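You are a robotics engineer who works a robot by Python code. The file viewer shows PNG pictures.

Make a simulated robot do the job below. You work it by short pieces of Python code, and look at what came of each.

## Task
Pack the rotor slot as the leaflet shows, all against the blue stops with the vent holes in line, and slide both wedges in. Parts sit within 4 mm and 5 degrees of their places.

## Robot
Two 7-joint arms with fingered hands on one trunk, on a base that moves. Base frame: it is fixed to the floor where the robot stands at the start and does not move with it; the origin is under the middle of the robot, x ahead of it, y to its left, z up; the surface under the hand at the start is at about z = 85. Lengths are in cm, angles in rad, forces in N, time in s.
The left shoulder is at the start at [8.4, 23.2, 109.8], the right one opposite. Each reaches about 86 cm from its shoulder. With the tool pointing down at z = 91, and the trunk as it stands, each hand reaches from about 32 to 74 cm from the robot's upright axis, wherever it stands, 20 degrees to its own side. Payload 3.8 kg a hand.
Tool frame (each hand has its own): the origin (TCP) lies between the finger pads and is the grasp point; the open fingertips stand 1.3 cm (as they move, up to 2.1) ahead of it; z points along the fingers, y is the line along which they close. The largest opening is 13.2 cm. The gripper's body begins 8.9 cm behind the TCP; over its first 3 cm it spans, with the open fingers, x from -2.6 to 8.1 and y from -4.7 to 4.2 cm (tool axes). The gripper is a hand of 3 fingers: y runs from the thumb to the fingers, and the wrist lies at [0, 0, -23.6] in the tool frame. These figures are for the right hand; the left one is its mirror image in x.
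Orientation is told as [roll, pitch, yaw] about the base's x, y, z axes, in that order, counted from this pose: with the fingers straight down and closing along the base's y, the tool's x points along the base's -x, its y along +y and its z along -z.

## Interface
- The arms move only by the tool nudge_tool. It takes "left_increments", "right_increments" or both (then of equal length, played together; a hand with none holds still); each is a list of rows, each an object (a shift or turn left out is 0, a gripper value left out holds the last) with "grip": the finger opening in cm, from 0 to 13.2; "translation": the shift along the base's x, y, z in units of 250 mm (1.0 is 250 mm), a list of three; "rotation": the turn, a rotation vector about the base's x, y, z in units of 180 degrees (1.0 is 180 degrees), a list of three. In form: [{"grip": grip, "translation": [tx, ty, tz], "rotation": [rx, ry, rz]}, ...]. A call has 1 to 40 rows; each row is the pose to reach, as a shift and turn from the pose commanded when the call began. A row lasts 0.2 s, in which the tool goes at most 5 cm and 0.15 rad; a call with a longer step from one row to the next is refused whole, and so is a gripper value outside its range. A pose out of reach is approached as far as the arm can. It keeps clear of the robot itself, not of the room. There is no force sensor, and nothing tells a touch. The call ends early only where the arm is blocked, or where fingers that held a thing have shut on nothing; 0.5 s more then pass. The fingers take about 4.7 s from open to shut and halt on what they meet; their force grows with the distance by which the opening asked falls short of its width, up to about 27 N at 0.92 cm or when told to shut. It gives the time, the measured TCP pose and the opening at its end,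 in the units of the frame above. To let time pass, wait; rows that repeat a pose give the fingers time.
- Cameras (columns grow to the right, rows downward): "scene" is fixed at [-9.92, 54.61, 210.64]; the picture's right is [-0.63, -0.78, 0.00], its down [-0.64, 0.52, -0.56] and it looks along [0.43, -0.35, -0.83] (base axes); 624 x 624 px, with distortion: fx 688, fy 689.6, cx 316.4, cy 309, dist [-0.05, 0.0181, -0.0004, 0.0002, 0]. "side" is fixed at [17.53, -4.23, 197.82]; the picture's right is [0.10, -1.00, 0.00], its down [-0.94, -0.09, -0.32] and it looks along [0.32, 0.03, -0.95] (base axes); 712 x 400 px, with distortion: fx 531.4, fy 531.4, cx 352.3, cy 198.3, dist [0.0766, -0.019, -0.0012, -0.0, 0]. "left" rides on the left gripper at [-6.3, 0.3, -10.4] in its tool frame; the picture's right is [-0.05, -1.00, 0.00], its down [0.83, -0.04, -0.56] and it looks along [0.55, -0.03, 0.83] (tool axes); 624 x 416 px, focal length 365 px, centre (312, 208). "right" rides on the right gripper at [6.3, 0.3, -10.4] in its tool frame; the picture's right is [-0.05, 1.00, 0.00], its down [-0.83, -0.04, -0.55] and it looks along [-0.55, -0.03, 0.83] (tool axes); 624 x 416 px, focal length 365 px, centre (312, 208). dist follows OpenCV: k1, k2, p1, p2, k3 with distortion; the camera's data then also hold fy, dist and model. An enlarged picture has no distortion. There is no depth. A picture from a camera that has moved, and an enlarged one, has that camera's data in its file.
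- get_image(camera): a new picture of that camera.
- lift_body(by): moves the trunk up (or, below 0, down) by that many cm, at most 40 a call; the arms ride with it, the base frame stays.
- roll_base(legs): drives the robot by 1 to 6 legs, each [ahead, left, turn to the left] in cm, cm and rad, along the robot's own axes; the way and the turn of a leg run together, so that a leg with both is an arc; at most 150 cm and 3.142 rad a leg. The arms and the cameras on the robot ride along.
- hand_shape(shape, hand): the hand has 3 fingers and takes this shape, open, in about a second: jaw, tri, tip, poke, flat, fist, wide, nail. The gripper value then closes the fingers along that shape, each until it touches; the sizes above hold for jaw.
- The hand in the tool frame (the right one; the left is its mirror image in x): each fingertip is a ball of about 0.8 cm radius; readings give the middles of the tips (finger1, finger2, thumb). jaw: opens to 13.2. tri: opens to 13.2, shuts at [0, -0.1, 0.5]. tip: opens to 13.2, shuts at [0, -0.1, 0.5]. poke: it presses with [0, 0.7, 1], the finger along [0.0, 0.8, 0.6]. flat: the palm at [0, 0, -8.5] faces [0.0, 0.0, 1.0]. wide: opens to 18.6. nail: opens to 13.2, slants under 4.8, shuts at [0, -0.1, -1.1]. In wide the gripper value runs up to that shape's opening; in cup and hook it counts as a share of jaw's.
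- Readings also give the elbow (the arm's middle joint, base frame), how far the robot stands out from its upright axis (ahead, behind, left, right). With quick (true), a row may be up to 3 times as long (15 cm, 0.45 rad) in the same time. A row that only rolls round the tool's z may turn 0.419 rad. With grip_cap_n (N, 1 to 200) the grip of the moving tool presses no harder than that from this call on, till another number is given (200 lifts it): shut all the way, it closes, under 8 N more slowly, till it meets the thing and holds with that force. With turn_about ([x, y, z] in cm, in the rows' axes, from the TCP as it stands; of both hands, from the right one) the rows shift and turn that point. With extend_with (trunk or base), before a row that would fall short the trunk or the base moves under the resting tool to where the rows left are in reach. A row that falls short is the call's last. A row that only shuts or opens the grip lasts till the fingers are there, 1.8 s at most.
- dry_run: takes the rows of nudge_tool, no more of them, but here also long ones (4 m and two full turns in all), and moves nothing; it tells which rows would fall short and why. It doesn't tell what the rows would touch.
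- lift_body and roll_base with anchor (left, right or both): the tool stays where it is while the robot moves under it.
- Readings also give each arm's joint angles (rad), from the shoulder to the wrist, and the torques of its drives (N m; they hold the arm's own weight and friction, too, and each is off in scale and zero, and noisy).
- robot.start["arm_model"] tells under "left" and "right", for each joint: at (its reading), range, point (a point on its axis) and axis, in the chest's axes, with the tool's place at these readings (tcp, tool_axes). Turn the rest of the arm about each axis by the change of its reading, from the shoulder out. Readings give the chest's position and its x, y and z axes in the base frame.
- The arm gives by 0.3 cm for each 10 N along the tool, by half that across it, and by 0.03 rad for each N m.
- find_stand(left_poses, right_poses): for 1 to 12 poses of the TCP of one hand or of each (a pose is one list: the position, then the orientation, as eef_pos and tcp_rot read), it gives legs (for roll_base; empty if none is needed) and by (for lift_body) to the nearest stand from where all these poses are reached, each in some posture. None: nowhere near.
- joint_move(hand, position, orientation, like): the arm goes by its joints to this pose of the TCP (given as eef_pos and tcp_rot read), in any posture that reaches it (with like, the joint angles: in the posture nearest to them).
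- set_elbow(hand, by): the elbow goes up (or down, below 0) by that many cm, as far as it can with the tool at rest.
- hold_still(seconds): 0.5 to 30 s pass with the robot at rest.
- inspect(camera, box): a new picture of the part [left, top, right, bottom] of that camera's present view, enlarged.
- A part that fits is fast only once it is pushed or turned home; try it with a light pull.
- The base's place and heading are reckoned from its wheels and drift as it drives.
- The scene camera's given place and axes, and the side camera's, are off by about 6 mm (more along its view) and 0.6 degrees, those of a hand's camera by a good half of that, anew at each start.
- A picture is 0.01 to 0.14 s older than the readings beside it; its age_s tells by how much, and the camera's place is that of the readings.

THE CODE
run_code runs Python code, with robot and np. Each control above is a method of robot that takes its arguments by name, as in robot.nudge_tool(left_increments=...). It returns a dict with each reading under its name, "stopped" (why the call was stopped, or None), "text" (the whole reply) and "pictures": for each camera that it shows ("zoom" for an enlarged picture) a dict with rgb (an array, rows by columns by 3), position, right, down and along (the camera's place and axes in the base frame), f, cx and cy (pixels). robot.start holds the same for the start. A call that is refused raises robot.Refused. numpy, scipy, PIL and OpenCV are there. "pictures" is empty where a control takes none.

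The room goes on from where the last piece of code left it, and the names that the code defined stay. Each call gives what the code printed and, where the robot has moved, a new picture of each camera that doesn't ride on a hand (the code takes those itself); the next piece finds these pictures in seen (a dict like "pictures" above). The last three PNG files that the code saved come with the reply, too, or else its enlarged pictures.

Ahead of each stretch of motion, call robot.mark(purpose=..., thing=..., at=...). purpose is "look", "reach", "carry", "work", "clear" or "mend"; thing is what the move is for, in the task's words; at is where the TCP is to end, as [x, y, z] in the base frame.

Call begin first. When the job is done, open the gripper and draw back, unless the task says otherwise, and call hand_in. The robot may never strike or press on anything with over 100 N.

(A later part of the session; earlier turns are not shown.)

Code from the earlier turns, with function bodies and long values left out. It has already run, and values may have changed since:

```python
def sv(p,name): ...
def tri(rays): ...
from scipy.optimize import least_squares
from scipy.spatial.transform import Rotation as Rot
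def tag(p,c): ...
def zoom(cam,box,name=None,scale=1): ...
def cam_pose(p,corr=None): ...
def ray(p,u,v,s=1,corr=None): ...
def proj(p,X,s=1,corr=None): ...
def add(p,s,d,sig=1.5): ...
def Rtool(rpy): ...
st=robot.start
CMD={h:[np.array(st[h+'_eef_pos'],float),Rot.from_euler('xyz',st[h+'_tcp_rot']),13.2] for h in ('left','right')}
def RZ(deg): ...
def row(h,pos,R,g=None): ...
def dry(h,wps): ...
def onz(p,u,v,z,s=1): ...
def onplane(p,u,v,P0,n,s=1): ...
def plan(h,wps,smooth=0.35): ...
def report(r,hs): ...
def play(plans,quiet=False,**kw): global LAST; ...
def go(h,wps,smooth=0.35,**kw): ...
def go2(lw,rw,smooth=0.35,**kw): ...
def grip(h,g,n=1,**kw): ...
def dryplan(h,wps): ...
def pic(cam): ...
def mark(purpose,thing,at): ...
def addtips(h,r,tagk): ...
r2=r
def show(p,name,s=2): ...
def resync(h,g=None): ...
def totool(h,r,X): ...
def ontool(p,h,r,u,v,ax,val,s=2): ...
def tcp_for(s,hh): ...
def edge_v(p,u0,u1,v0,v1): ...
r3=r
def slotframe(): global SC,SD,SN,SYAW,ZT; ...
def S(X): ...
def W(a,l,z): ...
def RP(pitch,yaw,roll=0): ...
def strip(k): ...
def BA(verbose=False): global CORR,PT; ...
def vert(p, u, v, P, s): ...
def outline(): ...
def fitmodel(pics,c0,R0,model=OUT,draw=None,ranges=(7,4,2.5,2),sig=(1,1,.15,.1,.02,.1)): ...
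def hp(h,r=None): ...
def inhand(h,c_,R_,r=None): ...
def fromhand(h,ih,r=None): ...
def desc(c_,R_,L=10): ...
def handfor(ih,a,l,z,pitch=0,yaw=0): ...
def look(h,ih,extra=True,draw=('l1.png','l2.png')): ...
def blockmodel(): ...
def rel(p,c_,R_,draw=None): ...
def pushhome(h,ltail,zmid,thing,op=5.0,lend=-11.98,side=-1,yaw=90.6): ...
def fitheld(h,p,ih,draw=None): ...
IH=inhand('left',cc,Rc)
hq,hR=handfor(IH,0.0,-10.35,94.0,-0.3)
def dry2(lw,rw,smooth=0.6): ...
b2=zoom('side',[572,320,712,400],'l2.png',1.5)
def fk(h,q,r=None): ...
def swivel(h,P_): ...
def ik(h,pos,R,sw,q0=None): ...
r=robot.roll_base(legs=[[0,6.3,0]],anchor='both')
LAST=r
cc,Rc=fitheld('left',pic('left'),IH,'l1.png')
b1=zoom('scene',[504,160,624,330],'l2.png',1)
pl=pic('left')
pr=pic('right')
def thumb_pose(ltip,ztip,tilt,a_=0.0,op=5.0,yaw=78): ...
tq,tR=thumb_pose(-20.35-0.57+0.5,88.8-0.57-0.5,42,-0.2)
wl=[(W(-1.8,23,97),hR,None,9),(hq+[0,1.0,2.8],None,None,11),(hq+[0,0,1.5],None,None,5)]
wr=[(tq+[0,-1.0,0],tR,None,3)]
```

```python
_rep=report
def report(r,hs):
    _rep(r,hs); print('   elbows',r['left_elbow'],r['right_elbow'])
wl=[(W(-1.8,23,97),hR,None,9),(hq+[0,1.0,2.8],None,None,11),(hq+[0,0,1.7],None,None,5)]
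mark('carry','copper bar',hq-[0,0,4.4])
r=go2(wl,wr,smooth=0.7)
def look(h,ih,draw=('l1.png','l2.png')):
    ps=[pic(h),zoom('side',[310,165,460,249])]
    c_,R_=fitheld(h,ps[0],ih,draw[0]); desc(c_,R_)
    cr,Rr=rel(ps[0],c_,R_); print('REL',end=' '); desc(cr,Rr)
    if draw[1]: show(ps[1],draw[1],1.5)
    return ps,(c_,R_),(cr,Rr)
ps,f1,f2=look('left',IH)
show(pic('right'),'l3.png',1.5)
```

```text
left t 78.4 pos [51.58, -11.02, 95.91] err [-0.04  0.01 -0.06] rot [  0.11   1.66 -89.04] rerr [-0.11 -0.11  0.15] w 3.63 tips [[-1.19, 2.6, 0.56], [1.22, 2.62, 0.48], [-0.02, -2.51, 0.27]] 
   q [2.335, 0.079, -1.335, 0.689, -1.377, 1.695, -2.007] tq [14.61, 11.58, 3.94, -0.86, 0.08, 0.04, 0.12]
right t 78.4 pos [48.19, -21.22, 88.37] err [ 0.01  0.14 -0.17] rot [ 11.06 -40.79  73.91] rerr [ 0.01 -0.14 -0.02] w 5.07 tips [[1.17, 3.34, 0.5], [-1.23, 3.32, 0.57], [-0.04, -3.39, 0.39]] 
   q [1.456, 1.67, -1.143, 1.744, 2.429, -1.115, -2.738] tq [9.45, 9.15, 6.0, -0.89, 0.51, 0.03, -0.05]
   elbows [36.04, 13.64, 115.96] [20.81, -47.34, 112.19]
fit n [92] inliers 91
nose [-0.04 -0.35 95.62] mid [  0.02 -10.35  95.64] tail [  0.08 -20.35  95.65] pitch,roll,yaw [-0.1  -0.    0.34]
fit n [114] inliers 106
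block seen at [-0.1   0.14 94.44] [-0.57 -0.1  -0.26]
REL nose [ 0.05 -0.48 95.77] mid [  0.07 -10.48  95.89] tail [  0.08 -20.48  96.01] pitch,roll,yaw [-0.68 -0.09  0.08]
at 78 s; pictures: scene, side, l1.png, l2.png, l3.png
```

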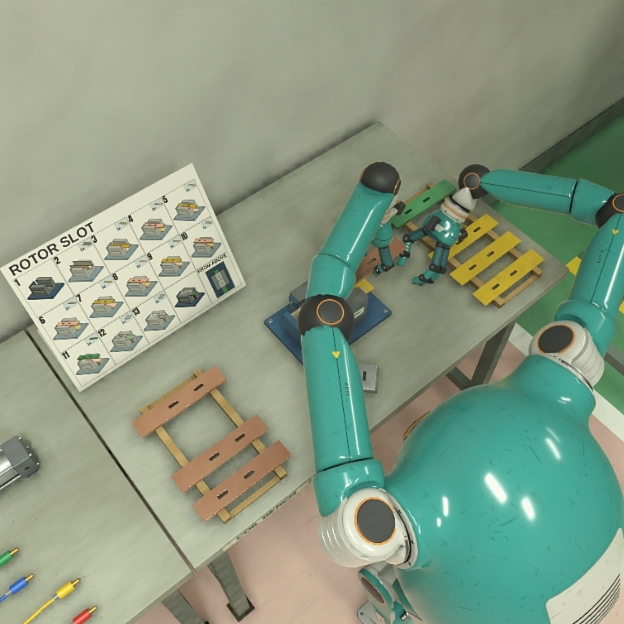

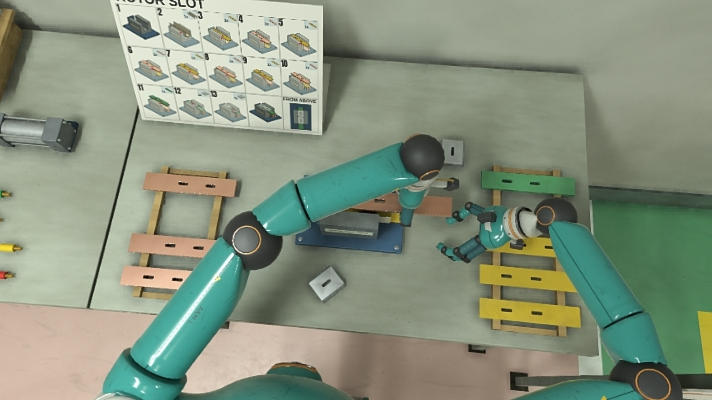

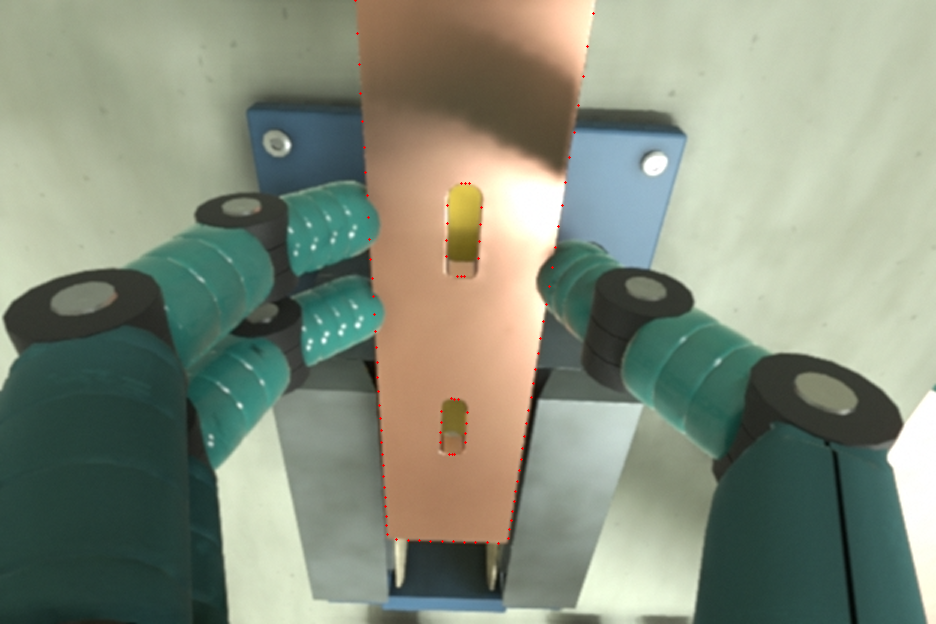

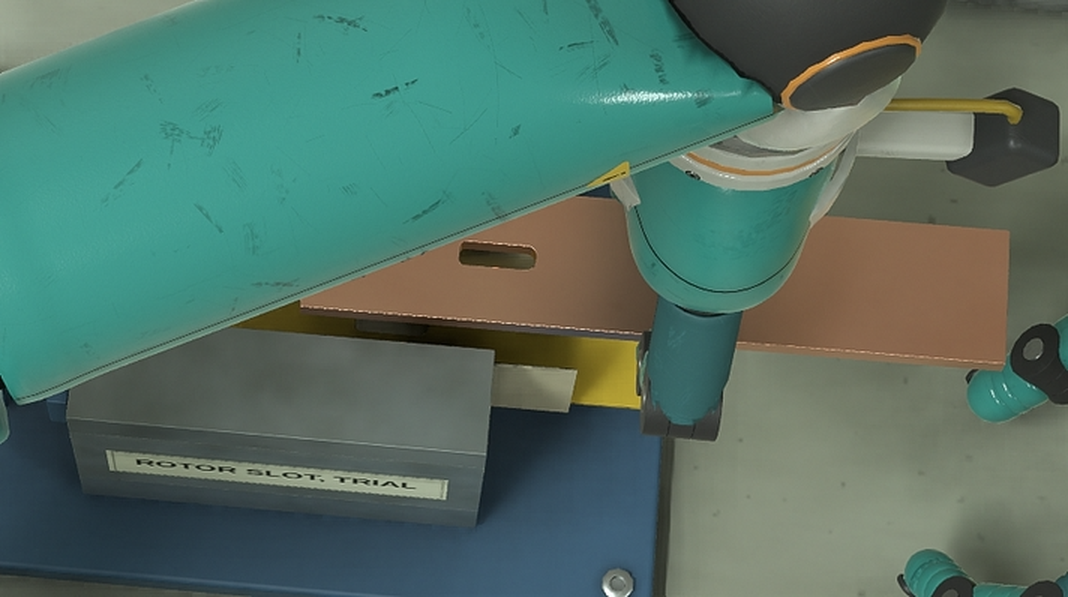

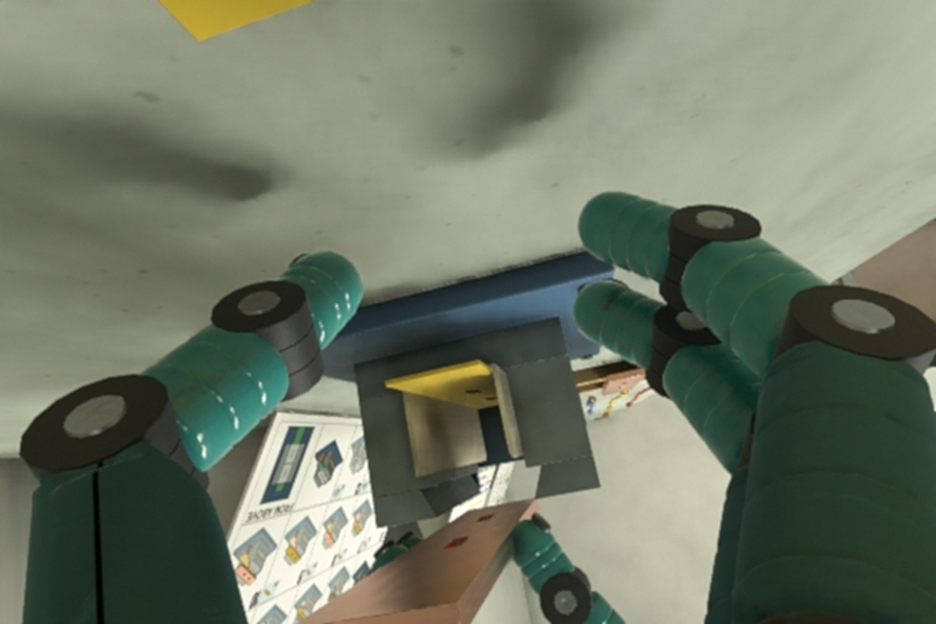

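```python
p0=CMD['left'][0]
r=go2([(p0+[-0.08,0.05,-1.8],None,None,4),(p0+[-0.08,0.05,-3.5],None,None,2.5),(p0+[-0.08,0.1,-6.1],None,None,3.5)],[(tq+[0,-0.1,0.05],None,None,0.6)],smooth=0.4)
pl=pic('left'); cc,Rc=fitheld('left',pl,IH,'l1.png'); desc(cc,Rc)
show(pic('right'),'l2.png',1.5)
zoom('scene',[330,210,450,330],'l3.png',1.5)
```

```text
left t 81.1 pos [51.63, -10.92, 89.95] err [0.09 0.01 0.08] rot [  0.17   1.49 -89.09] rerr [-0.28 -0.17  0.09] w 3.63 tips [[-1.19, 2.6, 0.56], [1.22, 2.62, 0.48], [-0.02, -2.51, 0.27]] 
   q [2.234, 0.087, -1.379, 0.782, -1.421, 1.6, -1.958] tq [14.73, 9.33, 4.44, -0.64, 0.0, -0.05, 0.05]
right t 81.1 pos [48.19, -20.26, 88.47] err [ 0.01  0.2  -0.12] rot [ 11.06 -40.79  73.91] rerr [ 0.01 -0.14 -0.02] w 5.07 tips [[1.17, 3.34, 0.5], [-1.23, 3.32, 0.57], [-0.04, -3.39, 0.39]] 
   q [1.463, 1.66, -1.138, 1.761, 2.416, -1.103, -2.71] tq [9.52, 8.72, 6.24, -1.15, 0.51, 0.02, -0.01]
   elbows [37.19, 14.61, 113.07] [20.95, -46.97, 111.94]
fit n [94] inliers 90
nose [-0.01 -0.2  89.62] mid [  0.06 -10.2   89.68] tail [  0.12 -20.19  89.75] pitch,roll,yaw [-0.38 -0.07  0.39]
at 81 s; pictures: scene, side, l1.png, l2.png, l3.png
```

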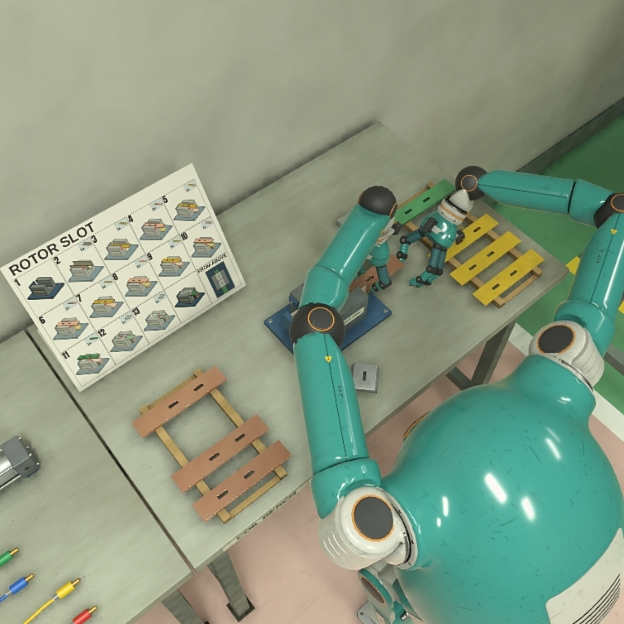

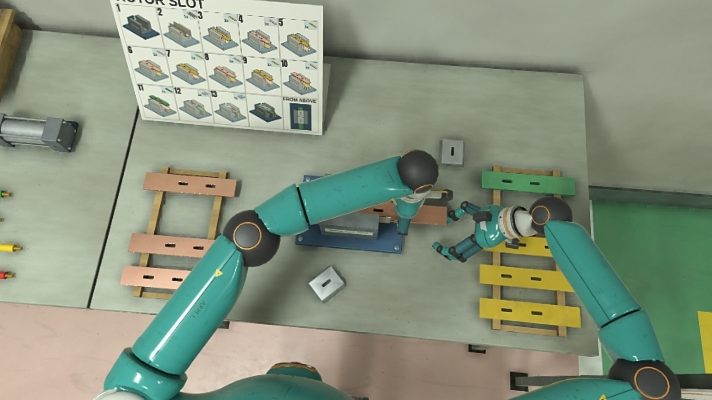

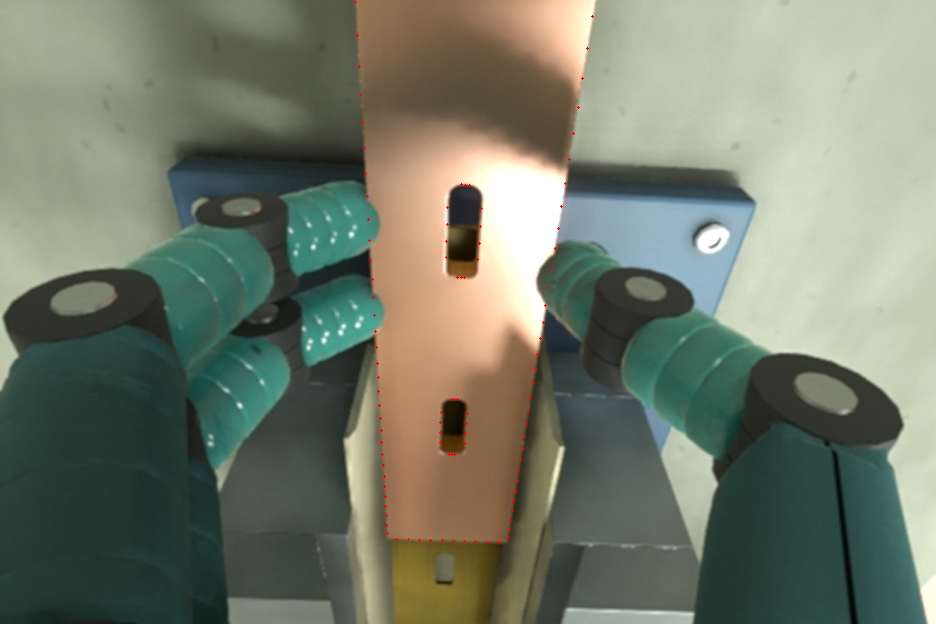

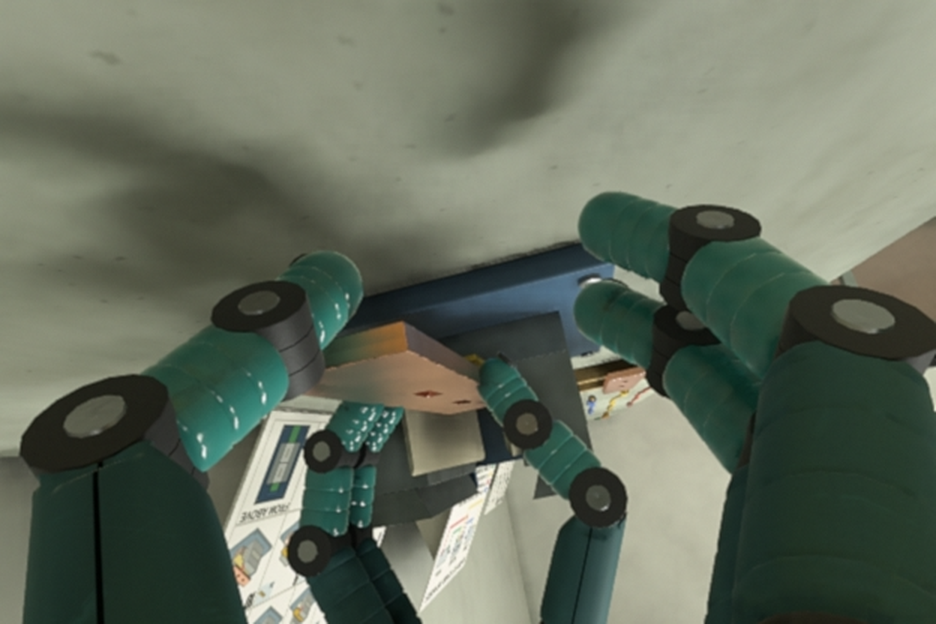

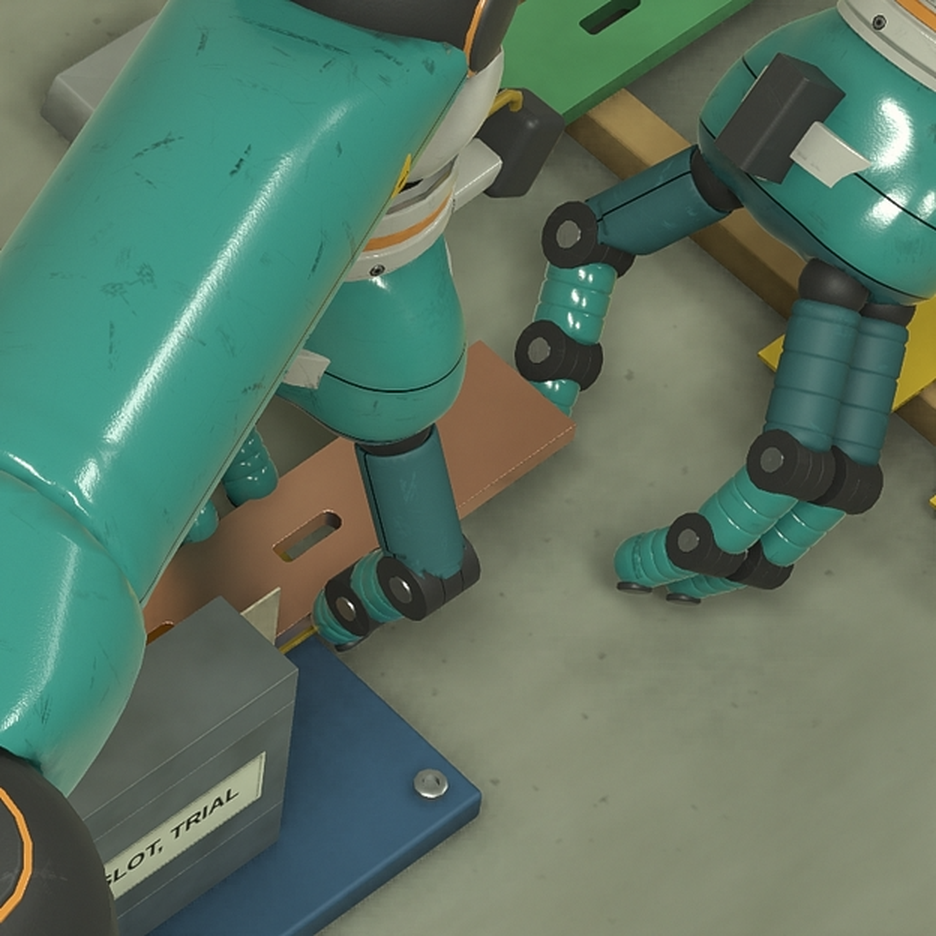

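```python
pr=pic('right'); q1=zoom('scene',[330,210,450,330])
t1=tri([ray(pr,408,349,1.5),ray(q1,576,426,1.5)]); t0=tri([ray(pr,402,321,1.5),ray(q1,573,442,1.5)]); print(S(t1[0]),t1[1],S(t0[0]),t0[1])
def toolpt(h,v): return np.array(LAST[h+'_eef_pos'])+Rtool(LAST[h+'_tcp_rot'])@np.array(v)
C=S(toolpt('right',[0,-3.39,0.4])); K=S(toolpt('right',[0,-4.0,-1.7])); print(C,K,S(toolpt('right',[-1.05,-3.75,-0.8])))
u=(K-C)[1:]; u/=np.linalg.norm(u); n=np.array([u[1],-u[0]]); E=S(t0[0])[1:]; print((E-C[1:])@n,(E-C[1:])@u,n)
zoom('right',[190,170,370,290],'l1.png',1.5)
```

```text
[ -1.9  -20.33  89.59] [0.0266232922954882, 0.026623292295493522] [ -1.89 -20.31  88.9 ] [0.004866010010620977, 0.004866010010617457]
[ -0.19 -20.33  87.68] [  0.4  -21.84  89.15] [  0.39 -20.43  89.21]
0.8877660871275612 0.8377919522245099 [0.7  0.72]
at 81 s; pictures: l1.png
```

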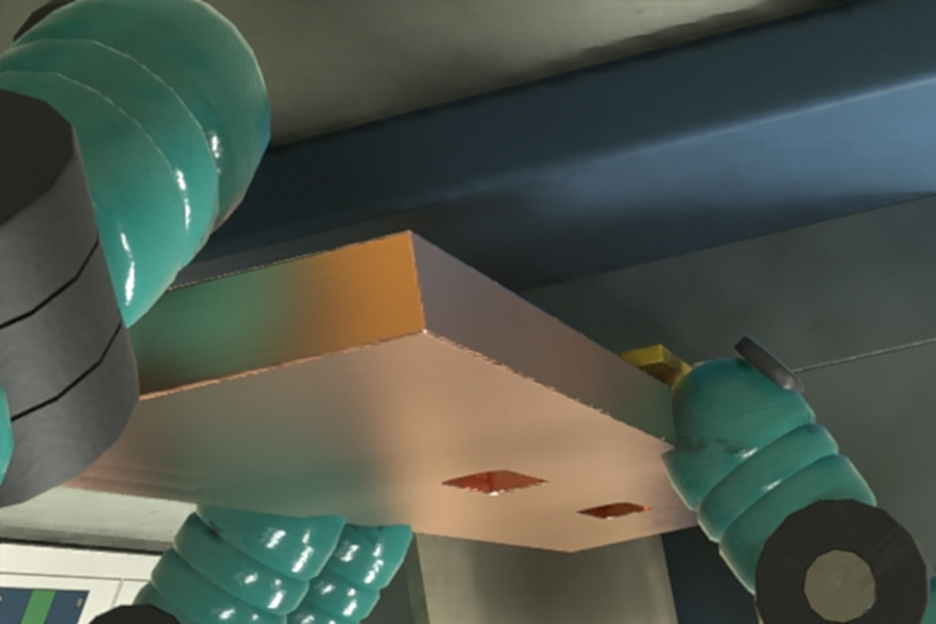

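```python
mark('clear','copper bar',CMD['left'][0])
r=grip('left',5.1)
zoom('right',[190,170,370,290],'l1.png',1.5)
show(pic('left'),'l2.png',1.5)
c,d,yw=strip('c1'); g=c-0.3*d
p0=CMD['left'][0]
wl=[(p0+[0,0,6.5],None,None,12),(W(-2,0,98),-89.2,None,18),((g[0]+1,g[1]-5,95),None,5.0,18),((g[0],g[1],92.5),None,None,14),((g[0],g[1],90.2),None,None,8)]
def tw(l,z,tilt,sp,yaw=78):
    q,R=thumb_pose(l,z,tilt,-0.2,yaw=yaw); return (q,R,None,sp)
wr=[tw(-20.1,87.8,42,0.5),tw(-14.8,87.75,42,4),tw(-15.9,88.3,40,4),tw(-15.9,89.25,35,4),tw(-12.8,89.25,15,4),tw(-11.98,89.25,15,2)]
dry2(wl,wr,0.3)
```

```text
left t 82.3 pos [51.64, -10.93, 89.95] err [ 0.1  -0.    0.08] rot [  0.17   1.55 -89.04] rerr [-0.23 -0.17  0.15] w 5.08 tips [[-1.18, 3.26, 0.48], [1.23, 3.33, 0.54], [0.0, -3.47, 0.33]] 
   q [2.234, 0.086, -1.379, 0.778, -1.421, 1.602, -1.96] tq [12.67, 8.41, 3.63, -1.16, 0.02, 0.01, 0.03]
   elbows [37.19, 14.61, 113.07] [20.95, -46.97, 111.94]
22 ['every row is in reach']
at 82 s; pictures: scene, side, l1.png, l2.png
```

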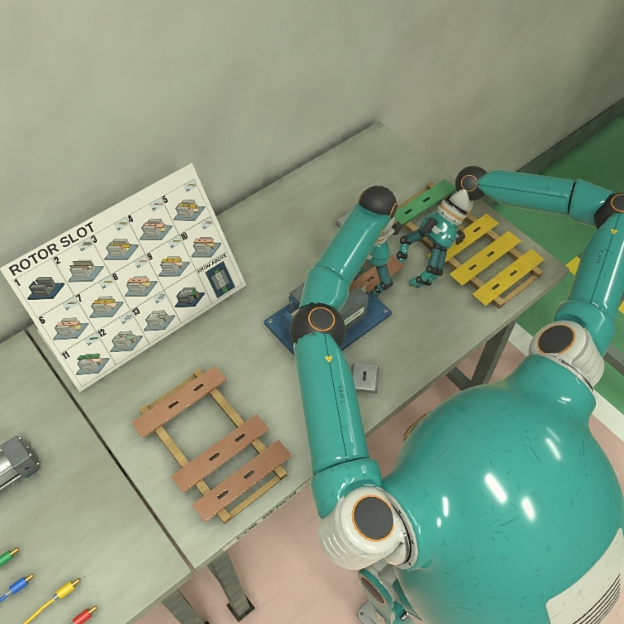

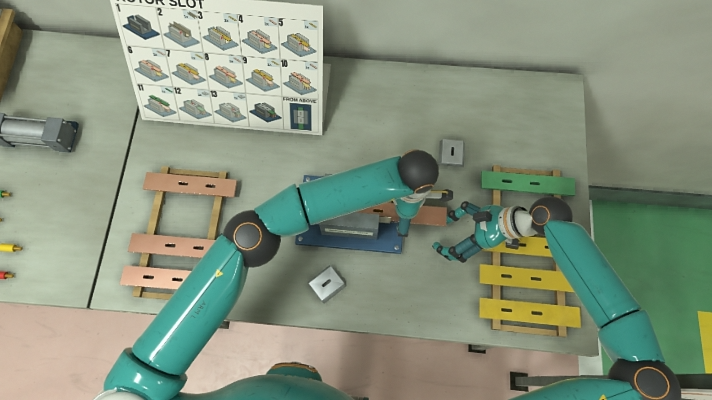

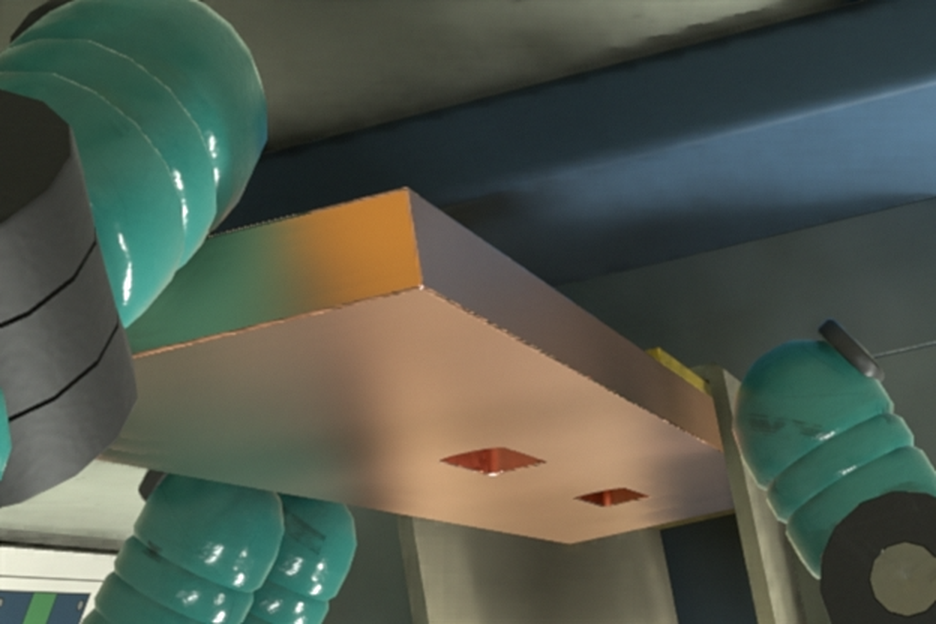

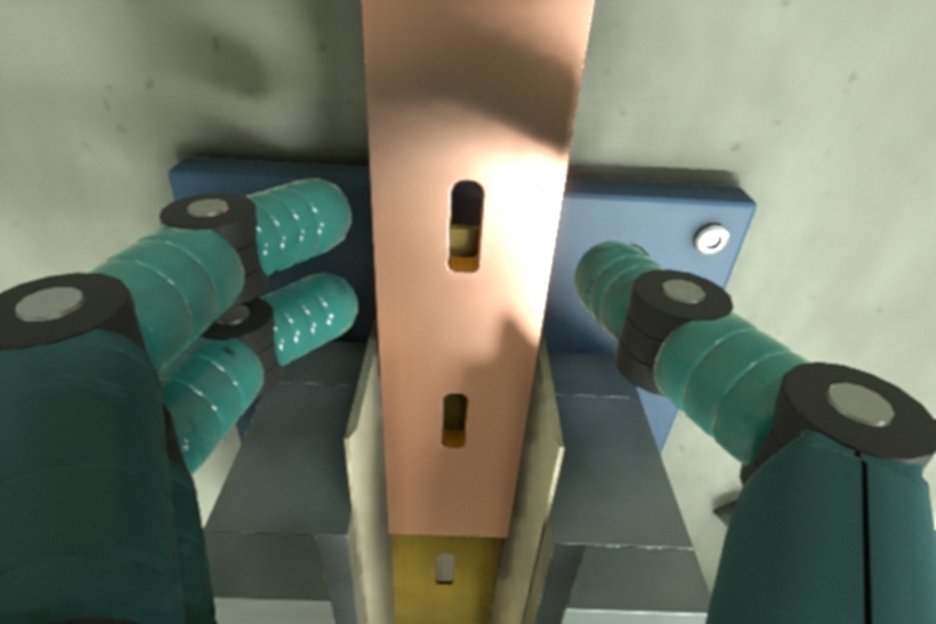

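```python
wl=[(p0+[0,0,7.5],None,None,12),(W(-2,0,98.5),-89.2,None,18),((g[0]+1,g[1]-5,95),None,5.0,18),((g[0],g[1],92.5),None,None,14),((g[0],g[1],90.2),None,None,8)]
mark('work','copper bar',wr[-1][0])
r=go2(wl,wr,smooth=0.3)
print(S(toolpt('right',[0,-3.39,0.4])))
show(pic('right'),'l1.png',1.5)
p5=zoom('side',[295,165,415,232],'l2.png',1.5)
show(pic('left'),'l3.png',1)
```

```text
left t 87.0 pos [32.85, 35.05, 90.0] err [-0.16 -0.13 -0.2 ] rot [  0.06   0.06 -89.21] rerr [ 0.06 -0.06 -0.01] w 5.08 tips [[-1.18, 3.26, 0.48], [1.23, 3.33, 0.54], [0.0, -3.47, 0.33]] 
   q [1.834, 1.838, -1.234, 2.496, -1.323, 1.433, -2.039] tq [5.27, 5.11, 3.83, -1.86, 0.08, -0.01, 0.01]
right t 87.0 pos [48.06, -11.69, 89.87] err [-0.   -0.11  0.02] rot [  3.27 -14.44  77.12] rerr [-0.2  -0.07 -0.47] w 5.07 tips [[1.17, 3.34, 0.5], [-1.23, 3.32, 0.57], [-0.05, -3.46, 0.4]] 
   q [1.85, 1.375, -1.25, 1.953, 1.855, -1.321, -1.934] tq [12.75, 3.28, 6.71, 0.2, 0.67, 0.72, -0.16]
   elbows [16.8, 59.91, 117.03] [29.61, -41.47, 113.27]
[ -0.22 -12.12  89.3 ]
at 87 s; pictures: scene, side, l1.png, l2.png, l3.png
```

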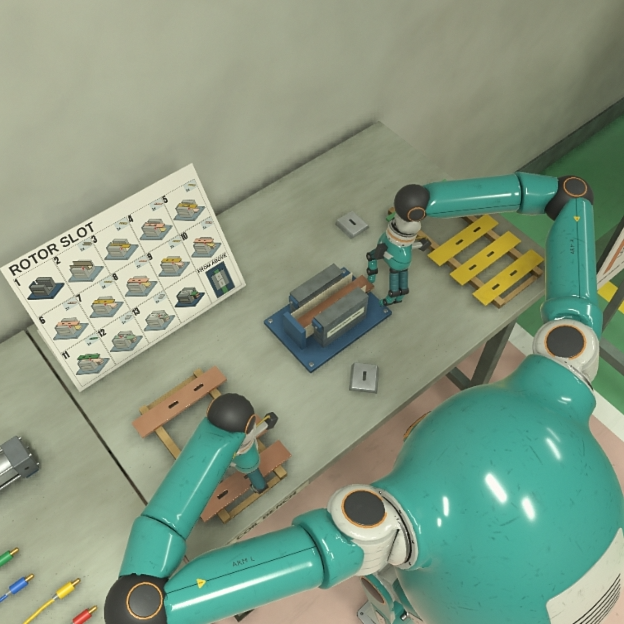

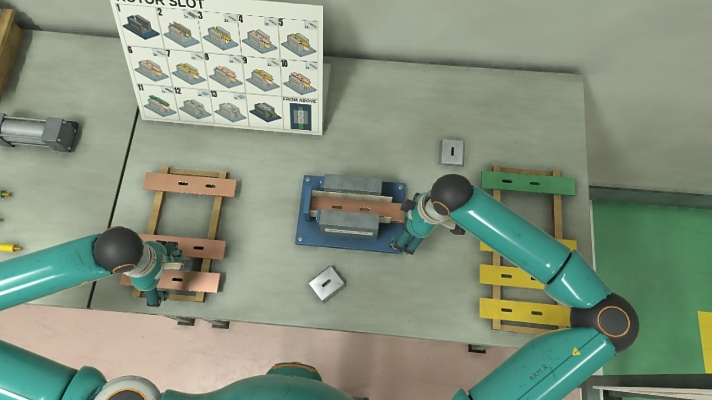

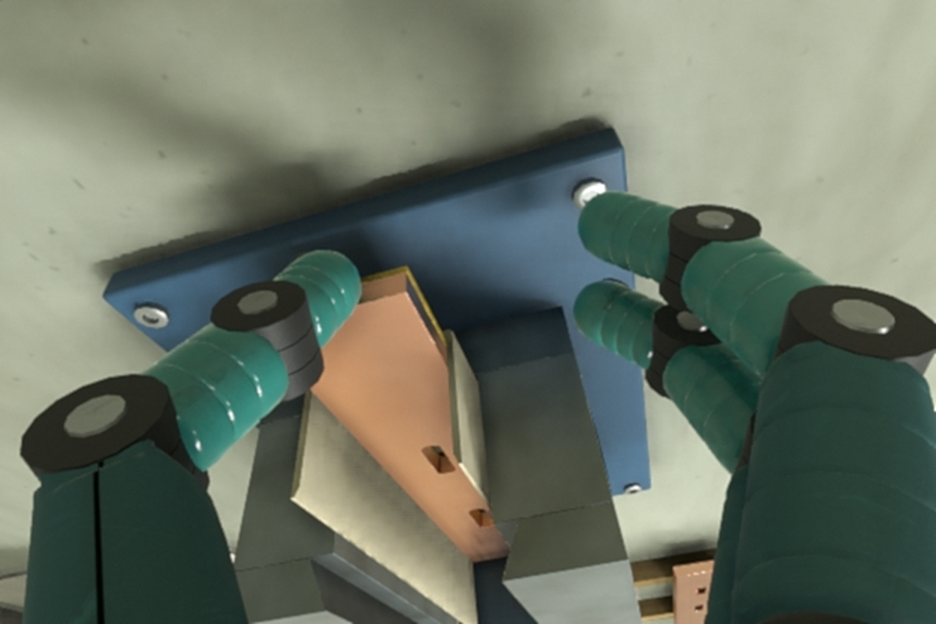

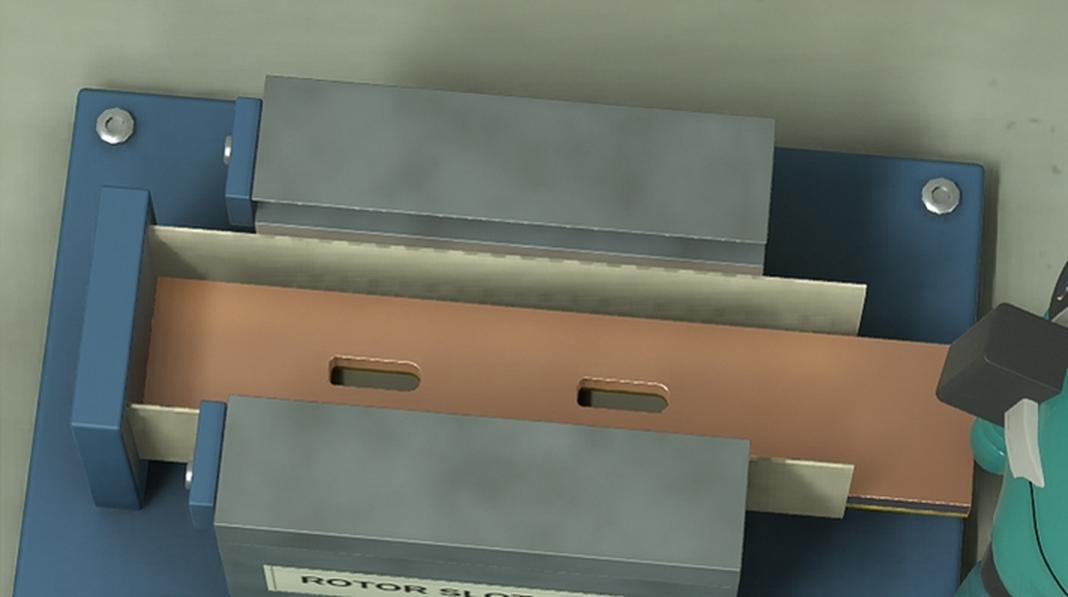

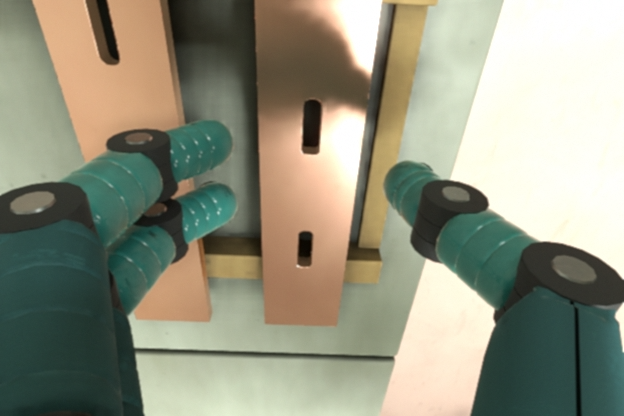

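```python
b1=zoom('scene',[514,200,624,330],'l1.png',1.5)
b2=zoom('side',[500,290,712,400],'l2.png',2)
b3=zoom('scene',[480,255,550,325],'l3.png',1)
```

```text
at 87 s; pictures: l1.png, l2.png, l3.png
```

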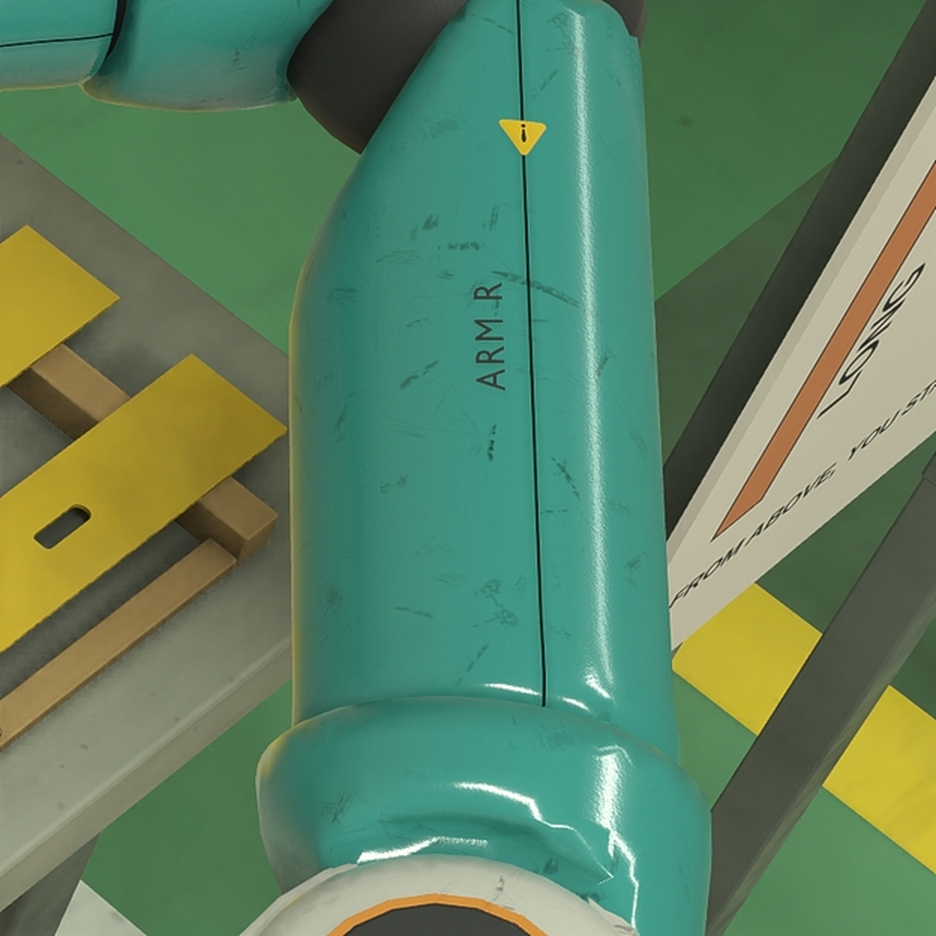

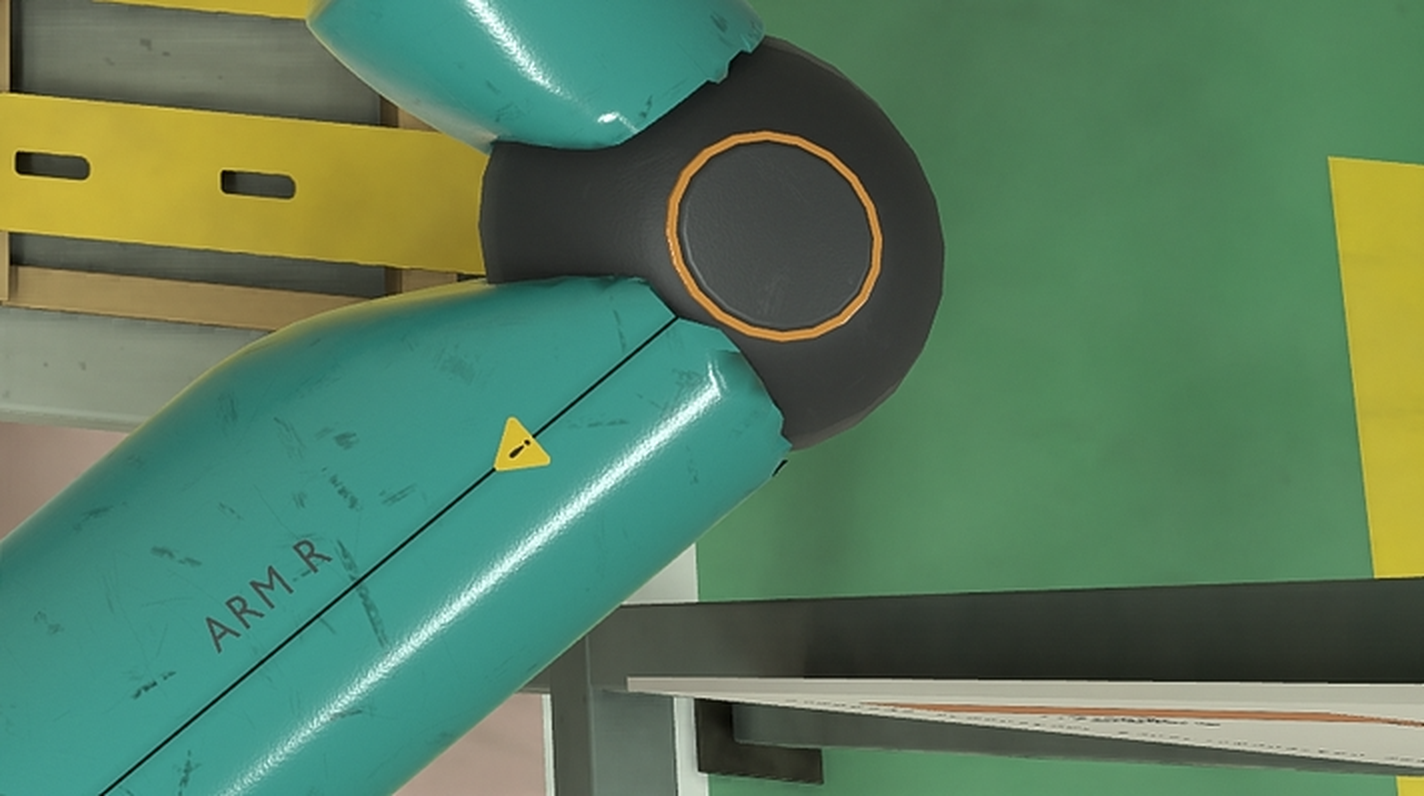

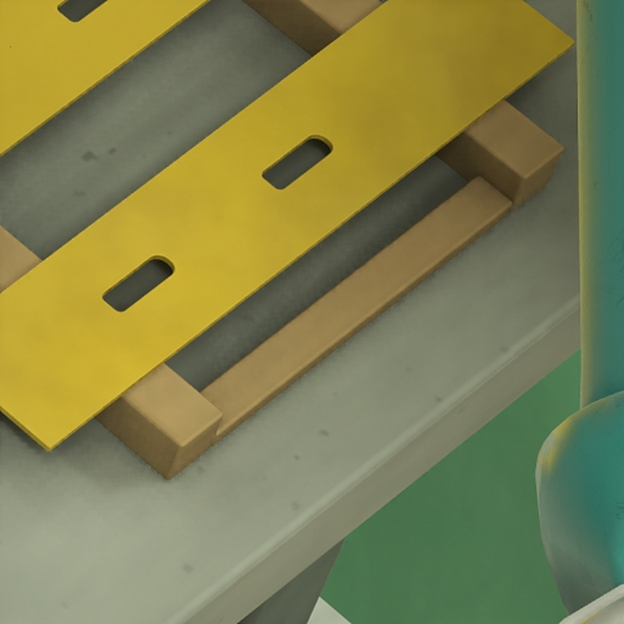

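```python
def vline(r1,r2):
    (o1,d1),(o2,d2)=r1,r2; t=np.linalg.solve(np.c_[d1[:2],-d2[:2]],(o2-o1)[:2]); return o1+t[0]*d1,(o2+t[1]*d2)[2]
print('sign edge',vline(ray(b1,800,316,1.5),ray(b2,1100,680,2)),'post edge',vline(ray(b1,800,232,1.5),ray(b2,1100,588,2)))
print('sign bottom',onplane(b2,628,680,[0,-58,0],[0,1,0],2),onplane(b2,570,790,[0,-58,0],[0,1,0],2))
P_=onz(b3,525,179,86.62); print(P_,vert(b3,519,207,P_,1),onplane(b3,512,202,P_,[0,1,0]),onplane(b3,480,176,P_,[0,1,0]))
c,d,yw=strip('y2'); g=c-3.3*d
wr=[(W(-4,-15,91),RP(5,84),None,10),((g[0]+1.5,g[1]+6,93.5),yw,5.0,18),((g[0],g[1],92),None,None,14),((g[0],g[1],89.4),None,None,8)]
dryplan('right',wr); print(ik('right',np.array([g[0],g[1],88]),RZ(yw),8,[1.8,1.6,-1.3,1.7,1.75,-1.5,-2.7])[:2])
```

```text
sign edge (array([ 21.86, -55.12,  97.11]), np.float64(102.26174134506536)) post edge (array([ 24.74, -60.6 ,  94.26]), np.float64(92.2558241796012))
sign bottom [ 22.   -58.    67.68] [ 18.43 -58.    62.6 ]
[ 30.05 -44.18  86.62] 85.52149935374766 [ 30.11 -44.18  85.57] [ 31.18 -44.18  85.57]
14 every row is in reach
(array([ 3.04,  2.04, -2.66,  1.88,  1.67, -1.47, -2.81]), array([ 12.07, -48.73, 114.39]))
at 87 s; pictures: scene, side
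```

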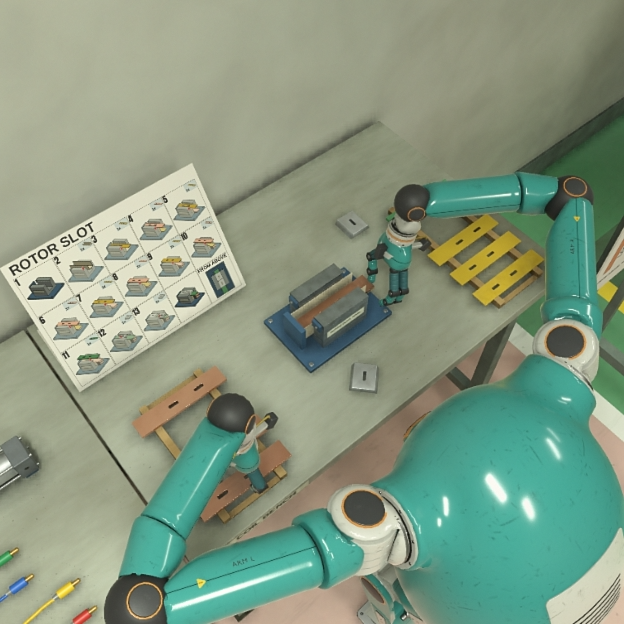

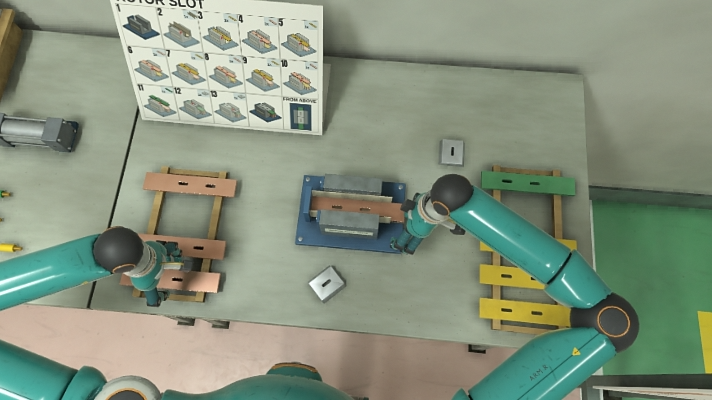

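```python
def pick(h,key,off,ztcp,thing,flip=False,sag=-0.9,close=2.8):
    c,d,yw=strip(key); R0=RZ(yw-90+(180 if flip else 0))
    p=pic(h); ca,Ra=fitmodel([p],c,R0,sig=(1,1,.1,.005,.005,.05),ranges=(10,6,4,2.5,2)); print('strip',ca,ca-c,(Ra*R0.inv()).as_rotvec(degrees=True))
    assert np.linalg.norm(ca-c)<0.7
    dv=Ra.apply([0,1,0]); g=ca-off*dv; yaw=np.degrees(np.arctan2(dv[1],dv[0]))+(180 if h=='left' else 0)
    r=go(h,[((g[0],g[1],ztcp+1.4),yaw,None,5),((g[0],g[1],ztcp),None,None,3.5)],smooth=0.3)
    ez=r[h+'_eef_pos'][2]-ztcp
    if abs(ez)>0.14: r=go(h,[(CMD[h][0]-[0,0,ez],None,None,1)],smooth=0.1)
    r=grip(h,close,2)
    assert 3.4<r[h+'_gripper_width']<3.9
    cb,Rb=fitmodel([pic(h)],ca,Ra,sig=(1,1,.15,.03,.01,.05)); tp=hp(h)[0]
    dR=Rot.from_rotvec(Rb.apply([1,0,0])*np.radians(sag)); ih=inhand(h,tp+dR.apply(cb-tp),dR*Rb); print('inhand',ih[0],ih[1].as_euler('xyz',degrees=True))
    return ih
mark('reach','yellow strip',(g[0],g[1],87.2))
r=go('right',wr,smooth=0.45)
IH=pick('right','y2',3.3,87.19,'yellow strip')
hq,hR=handfor(IH,0.05,-10.0,93.6,-0.4); p0=CMD['right'][0]
w=[(p0+[0,0,2.2],None,None,5),(W(-1,-24,96.3),hR,None,13),(hq+[0,-1.0,2.2],None,None,11),(hq,None,None,4)]
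dryplan('right',w)
mark('carry','yellow strip',hq-[0,0,3.8])
r=go('right',w,smooth=0.6)
ps,f1,f2=look('right',IH)
```

```text
right t 90.3 pos [41.06, -41.64, 89.42] err [ 0.08 -0.03  0.02] rot [-0.17  0.11 90.81] rerr [-0.11 -0.17  0.14] w 5.03 tips [[1.17, 3.34, 0.5], [-1.23, 3.32, 0.57], [0.01, -3.42, 0.47]] 
   q [1.62, 1.993, -1.274, 1.909, 1.841, -1.377, -2.838] tq [5.81, 6.94, 5.59, -1.55, -0.04, -0.03, -0.07]
   elbows [16.63, 59.98, 116.85] [12.5, -48.1, 117.97]
fit n [113] inliers 118
strip [ 40.92 -38.39  86.94] [-0.02 -0.08  0.05] [-0.16 -0.02  0.07]
right t 91.6 pos [40.88, -41.76, 87.17] err [-0.08 -0.07 -0.02] rot [-0.17  0.11 90.7 ] rerr [-0.11 -0.17 -0.05] w 5.03 tips [[1.17, 3.34, 0.5], [-1.23, 3.32, 0.57], [0.01, -3.42, 0.47]] 
   q [1.583, 1.981, -1.302, 1.916, 1.819, -1.314, -2.834] tq [5.89, 6.76, 5.61, -1.44, -0.1, 0.02, -0.02]
   elbows [16.63, 59.98, 116.85] [12.24, -48.06, 117.21]
right t 93.1 pos [40.94, -41.74, 87.45] err [-0.02 -0.05  0.26] rot [-0.69  0.06 90.7 ] rerr [-0.05 -0.69 -0.05] w 3.6 tips [[1.24, 2.52, 0.49], [-1.18, 2.56, 0.43], [0.07, -2.38, 0.29]] 
   q [1.585, 1.984, -1.299, 1.92, 1.819, -1.314, -2.831] tq [4.04, 5.05, 3.05, -0.44, 0.22, -0.02, -0.07]
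   elbows [16.35, 60.16, 117.21] [12.14, -48.3, 117.57]
fit n [108] inliers 110
inhand [ 3.36 -0.09 -0.37] [ -0.84   2.55 -90.4 ]
20 every row is in reach
right t 96.8 pos [51.34, -15.38, 95.76] err [-0.24 -1.84  1.82] rot [-0.23 -0.52 91.39] rerr [ 0.08 -0.22  0.27] w 2.81 tips [[1.19, 2.15, 0.48], [-1.18, 2.19, 0.58], [0.01, -2.17, 0.46]] 
   q [1.923, 1.253, -1.122, 1.766, 1.759, -1.723, -2.182] tq [13.52, 4.42, 5.98, -0.59, 0.03, 0.02, 0.0]
STOPPED stopped in row 17 (right hand): the held thing left the tool; the commanded pose is now the measured one time_s: 96.8
left_eef_pos: [32.95, 35.04, 90.12]
left_tcp_rot: [0.001, 0.001, -1.557]
left_gripper_width: 5.08
left_shape: jaw
left_fingertips: [[-1.18, 3.26, 0.48], [1.23, 3.33, 0.54], [0.0, -3.47, 0.33]]
left_joint angles: [1.831, 1.836, -1.236, 2.496, -1.325, 1.431, -2.037]
left_joint torques: [5.1, 5.8, 4.28, -1.67, 0.05, -0.08, -0.03]
left_elbow: [16.35, 60.16, 117.21]
right_eef_pos: [51.34, -15.38, 95.76]
right_tcp_rot: [-0.004, -0.009, 1.595]
right_gripper_width: 2.81
right_shape: jaw
right_fingertips: [[1.19, 2.15, 0.48], [-1.18, 2.19, 0.58], [0.01, -2.17, 0.46]]
right_joint angles: [1.923, 1.253, -1.122, 1.766, 1.759, -1.723, -2.182]
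right_joint torques: [13.52, 4.42, 5.98, -0.59, 0.03, 0.02, 0.0]
right_elbow: [32.66, -38.24, 114.13]
right joints allow a turn about the tool's z of: [5.236, -0.698]
trunk travel left (down, up): [-38.1, 10.0]
robot x, y, heading: [0.13, 6.13, -0.003]
stands out: [57.8, 28.0, 60.8, 51.3]
chest position: [3.97, 6.25, 108.16]
chest axes: [[0.8982, 0.0012, -0.4396], [-0.0014, 1.0, -0.0001], [0.4396, 0.0007, 0.8982]]
stopped in row 17 (right hand): the held thing left the tool; the commanded pose is now the measured one
   elbows [16.35, 60.16, 117.21] [32.66, -38.24, 114.13]
Traceback (most recent call last):
  File "code55", line 22, in <module>
    r=go('right',w,smooth=0.6)
  File "code12", line 48, in go
    def go(h,wps,smooth=0.35,**kw): return play({h:plan(h,wps,smooth)},**kw)
                                           ~~~~^^^^^^^^^^^^^^^^^^^^^^^^^^^^^
  File "code12", line 46, in play
    if r['stopped']: raise RuntimeError('stopped')
                     ^^^^^^^^^^^^^^^^^^^^^^^^^^^^^
RuntimeError: stopped
at 97 s; pictures: scene, side
```

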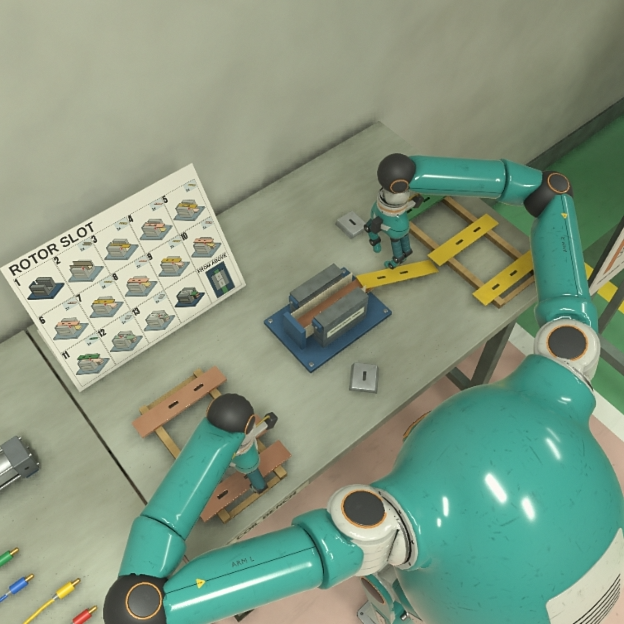

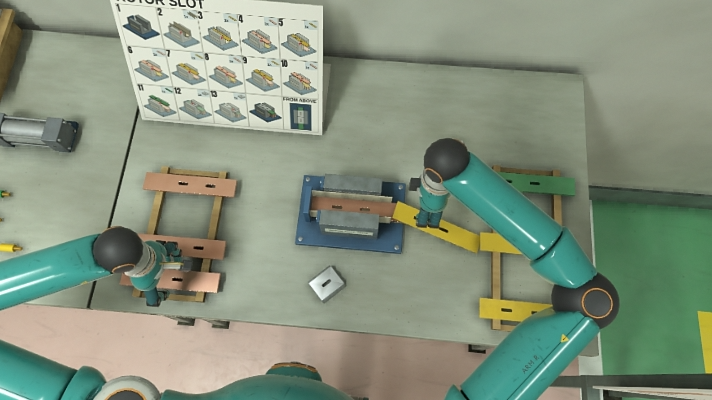

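```python
resync('right',2.8)
p3=pic('right'); show(p3,'l1.png')
p4=zoom('scene',[335,215,455,335],'l2.png',1.5)
p5=zoom('side',[350,175,520,270],'l3.png',1.5)
```

```text
at 97 s; pictures: l1.png, l2.png, l3.png
```

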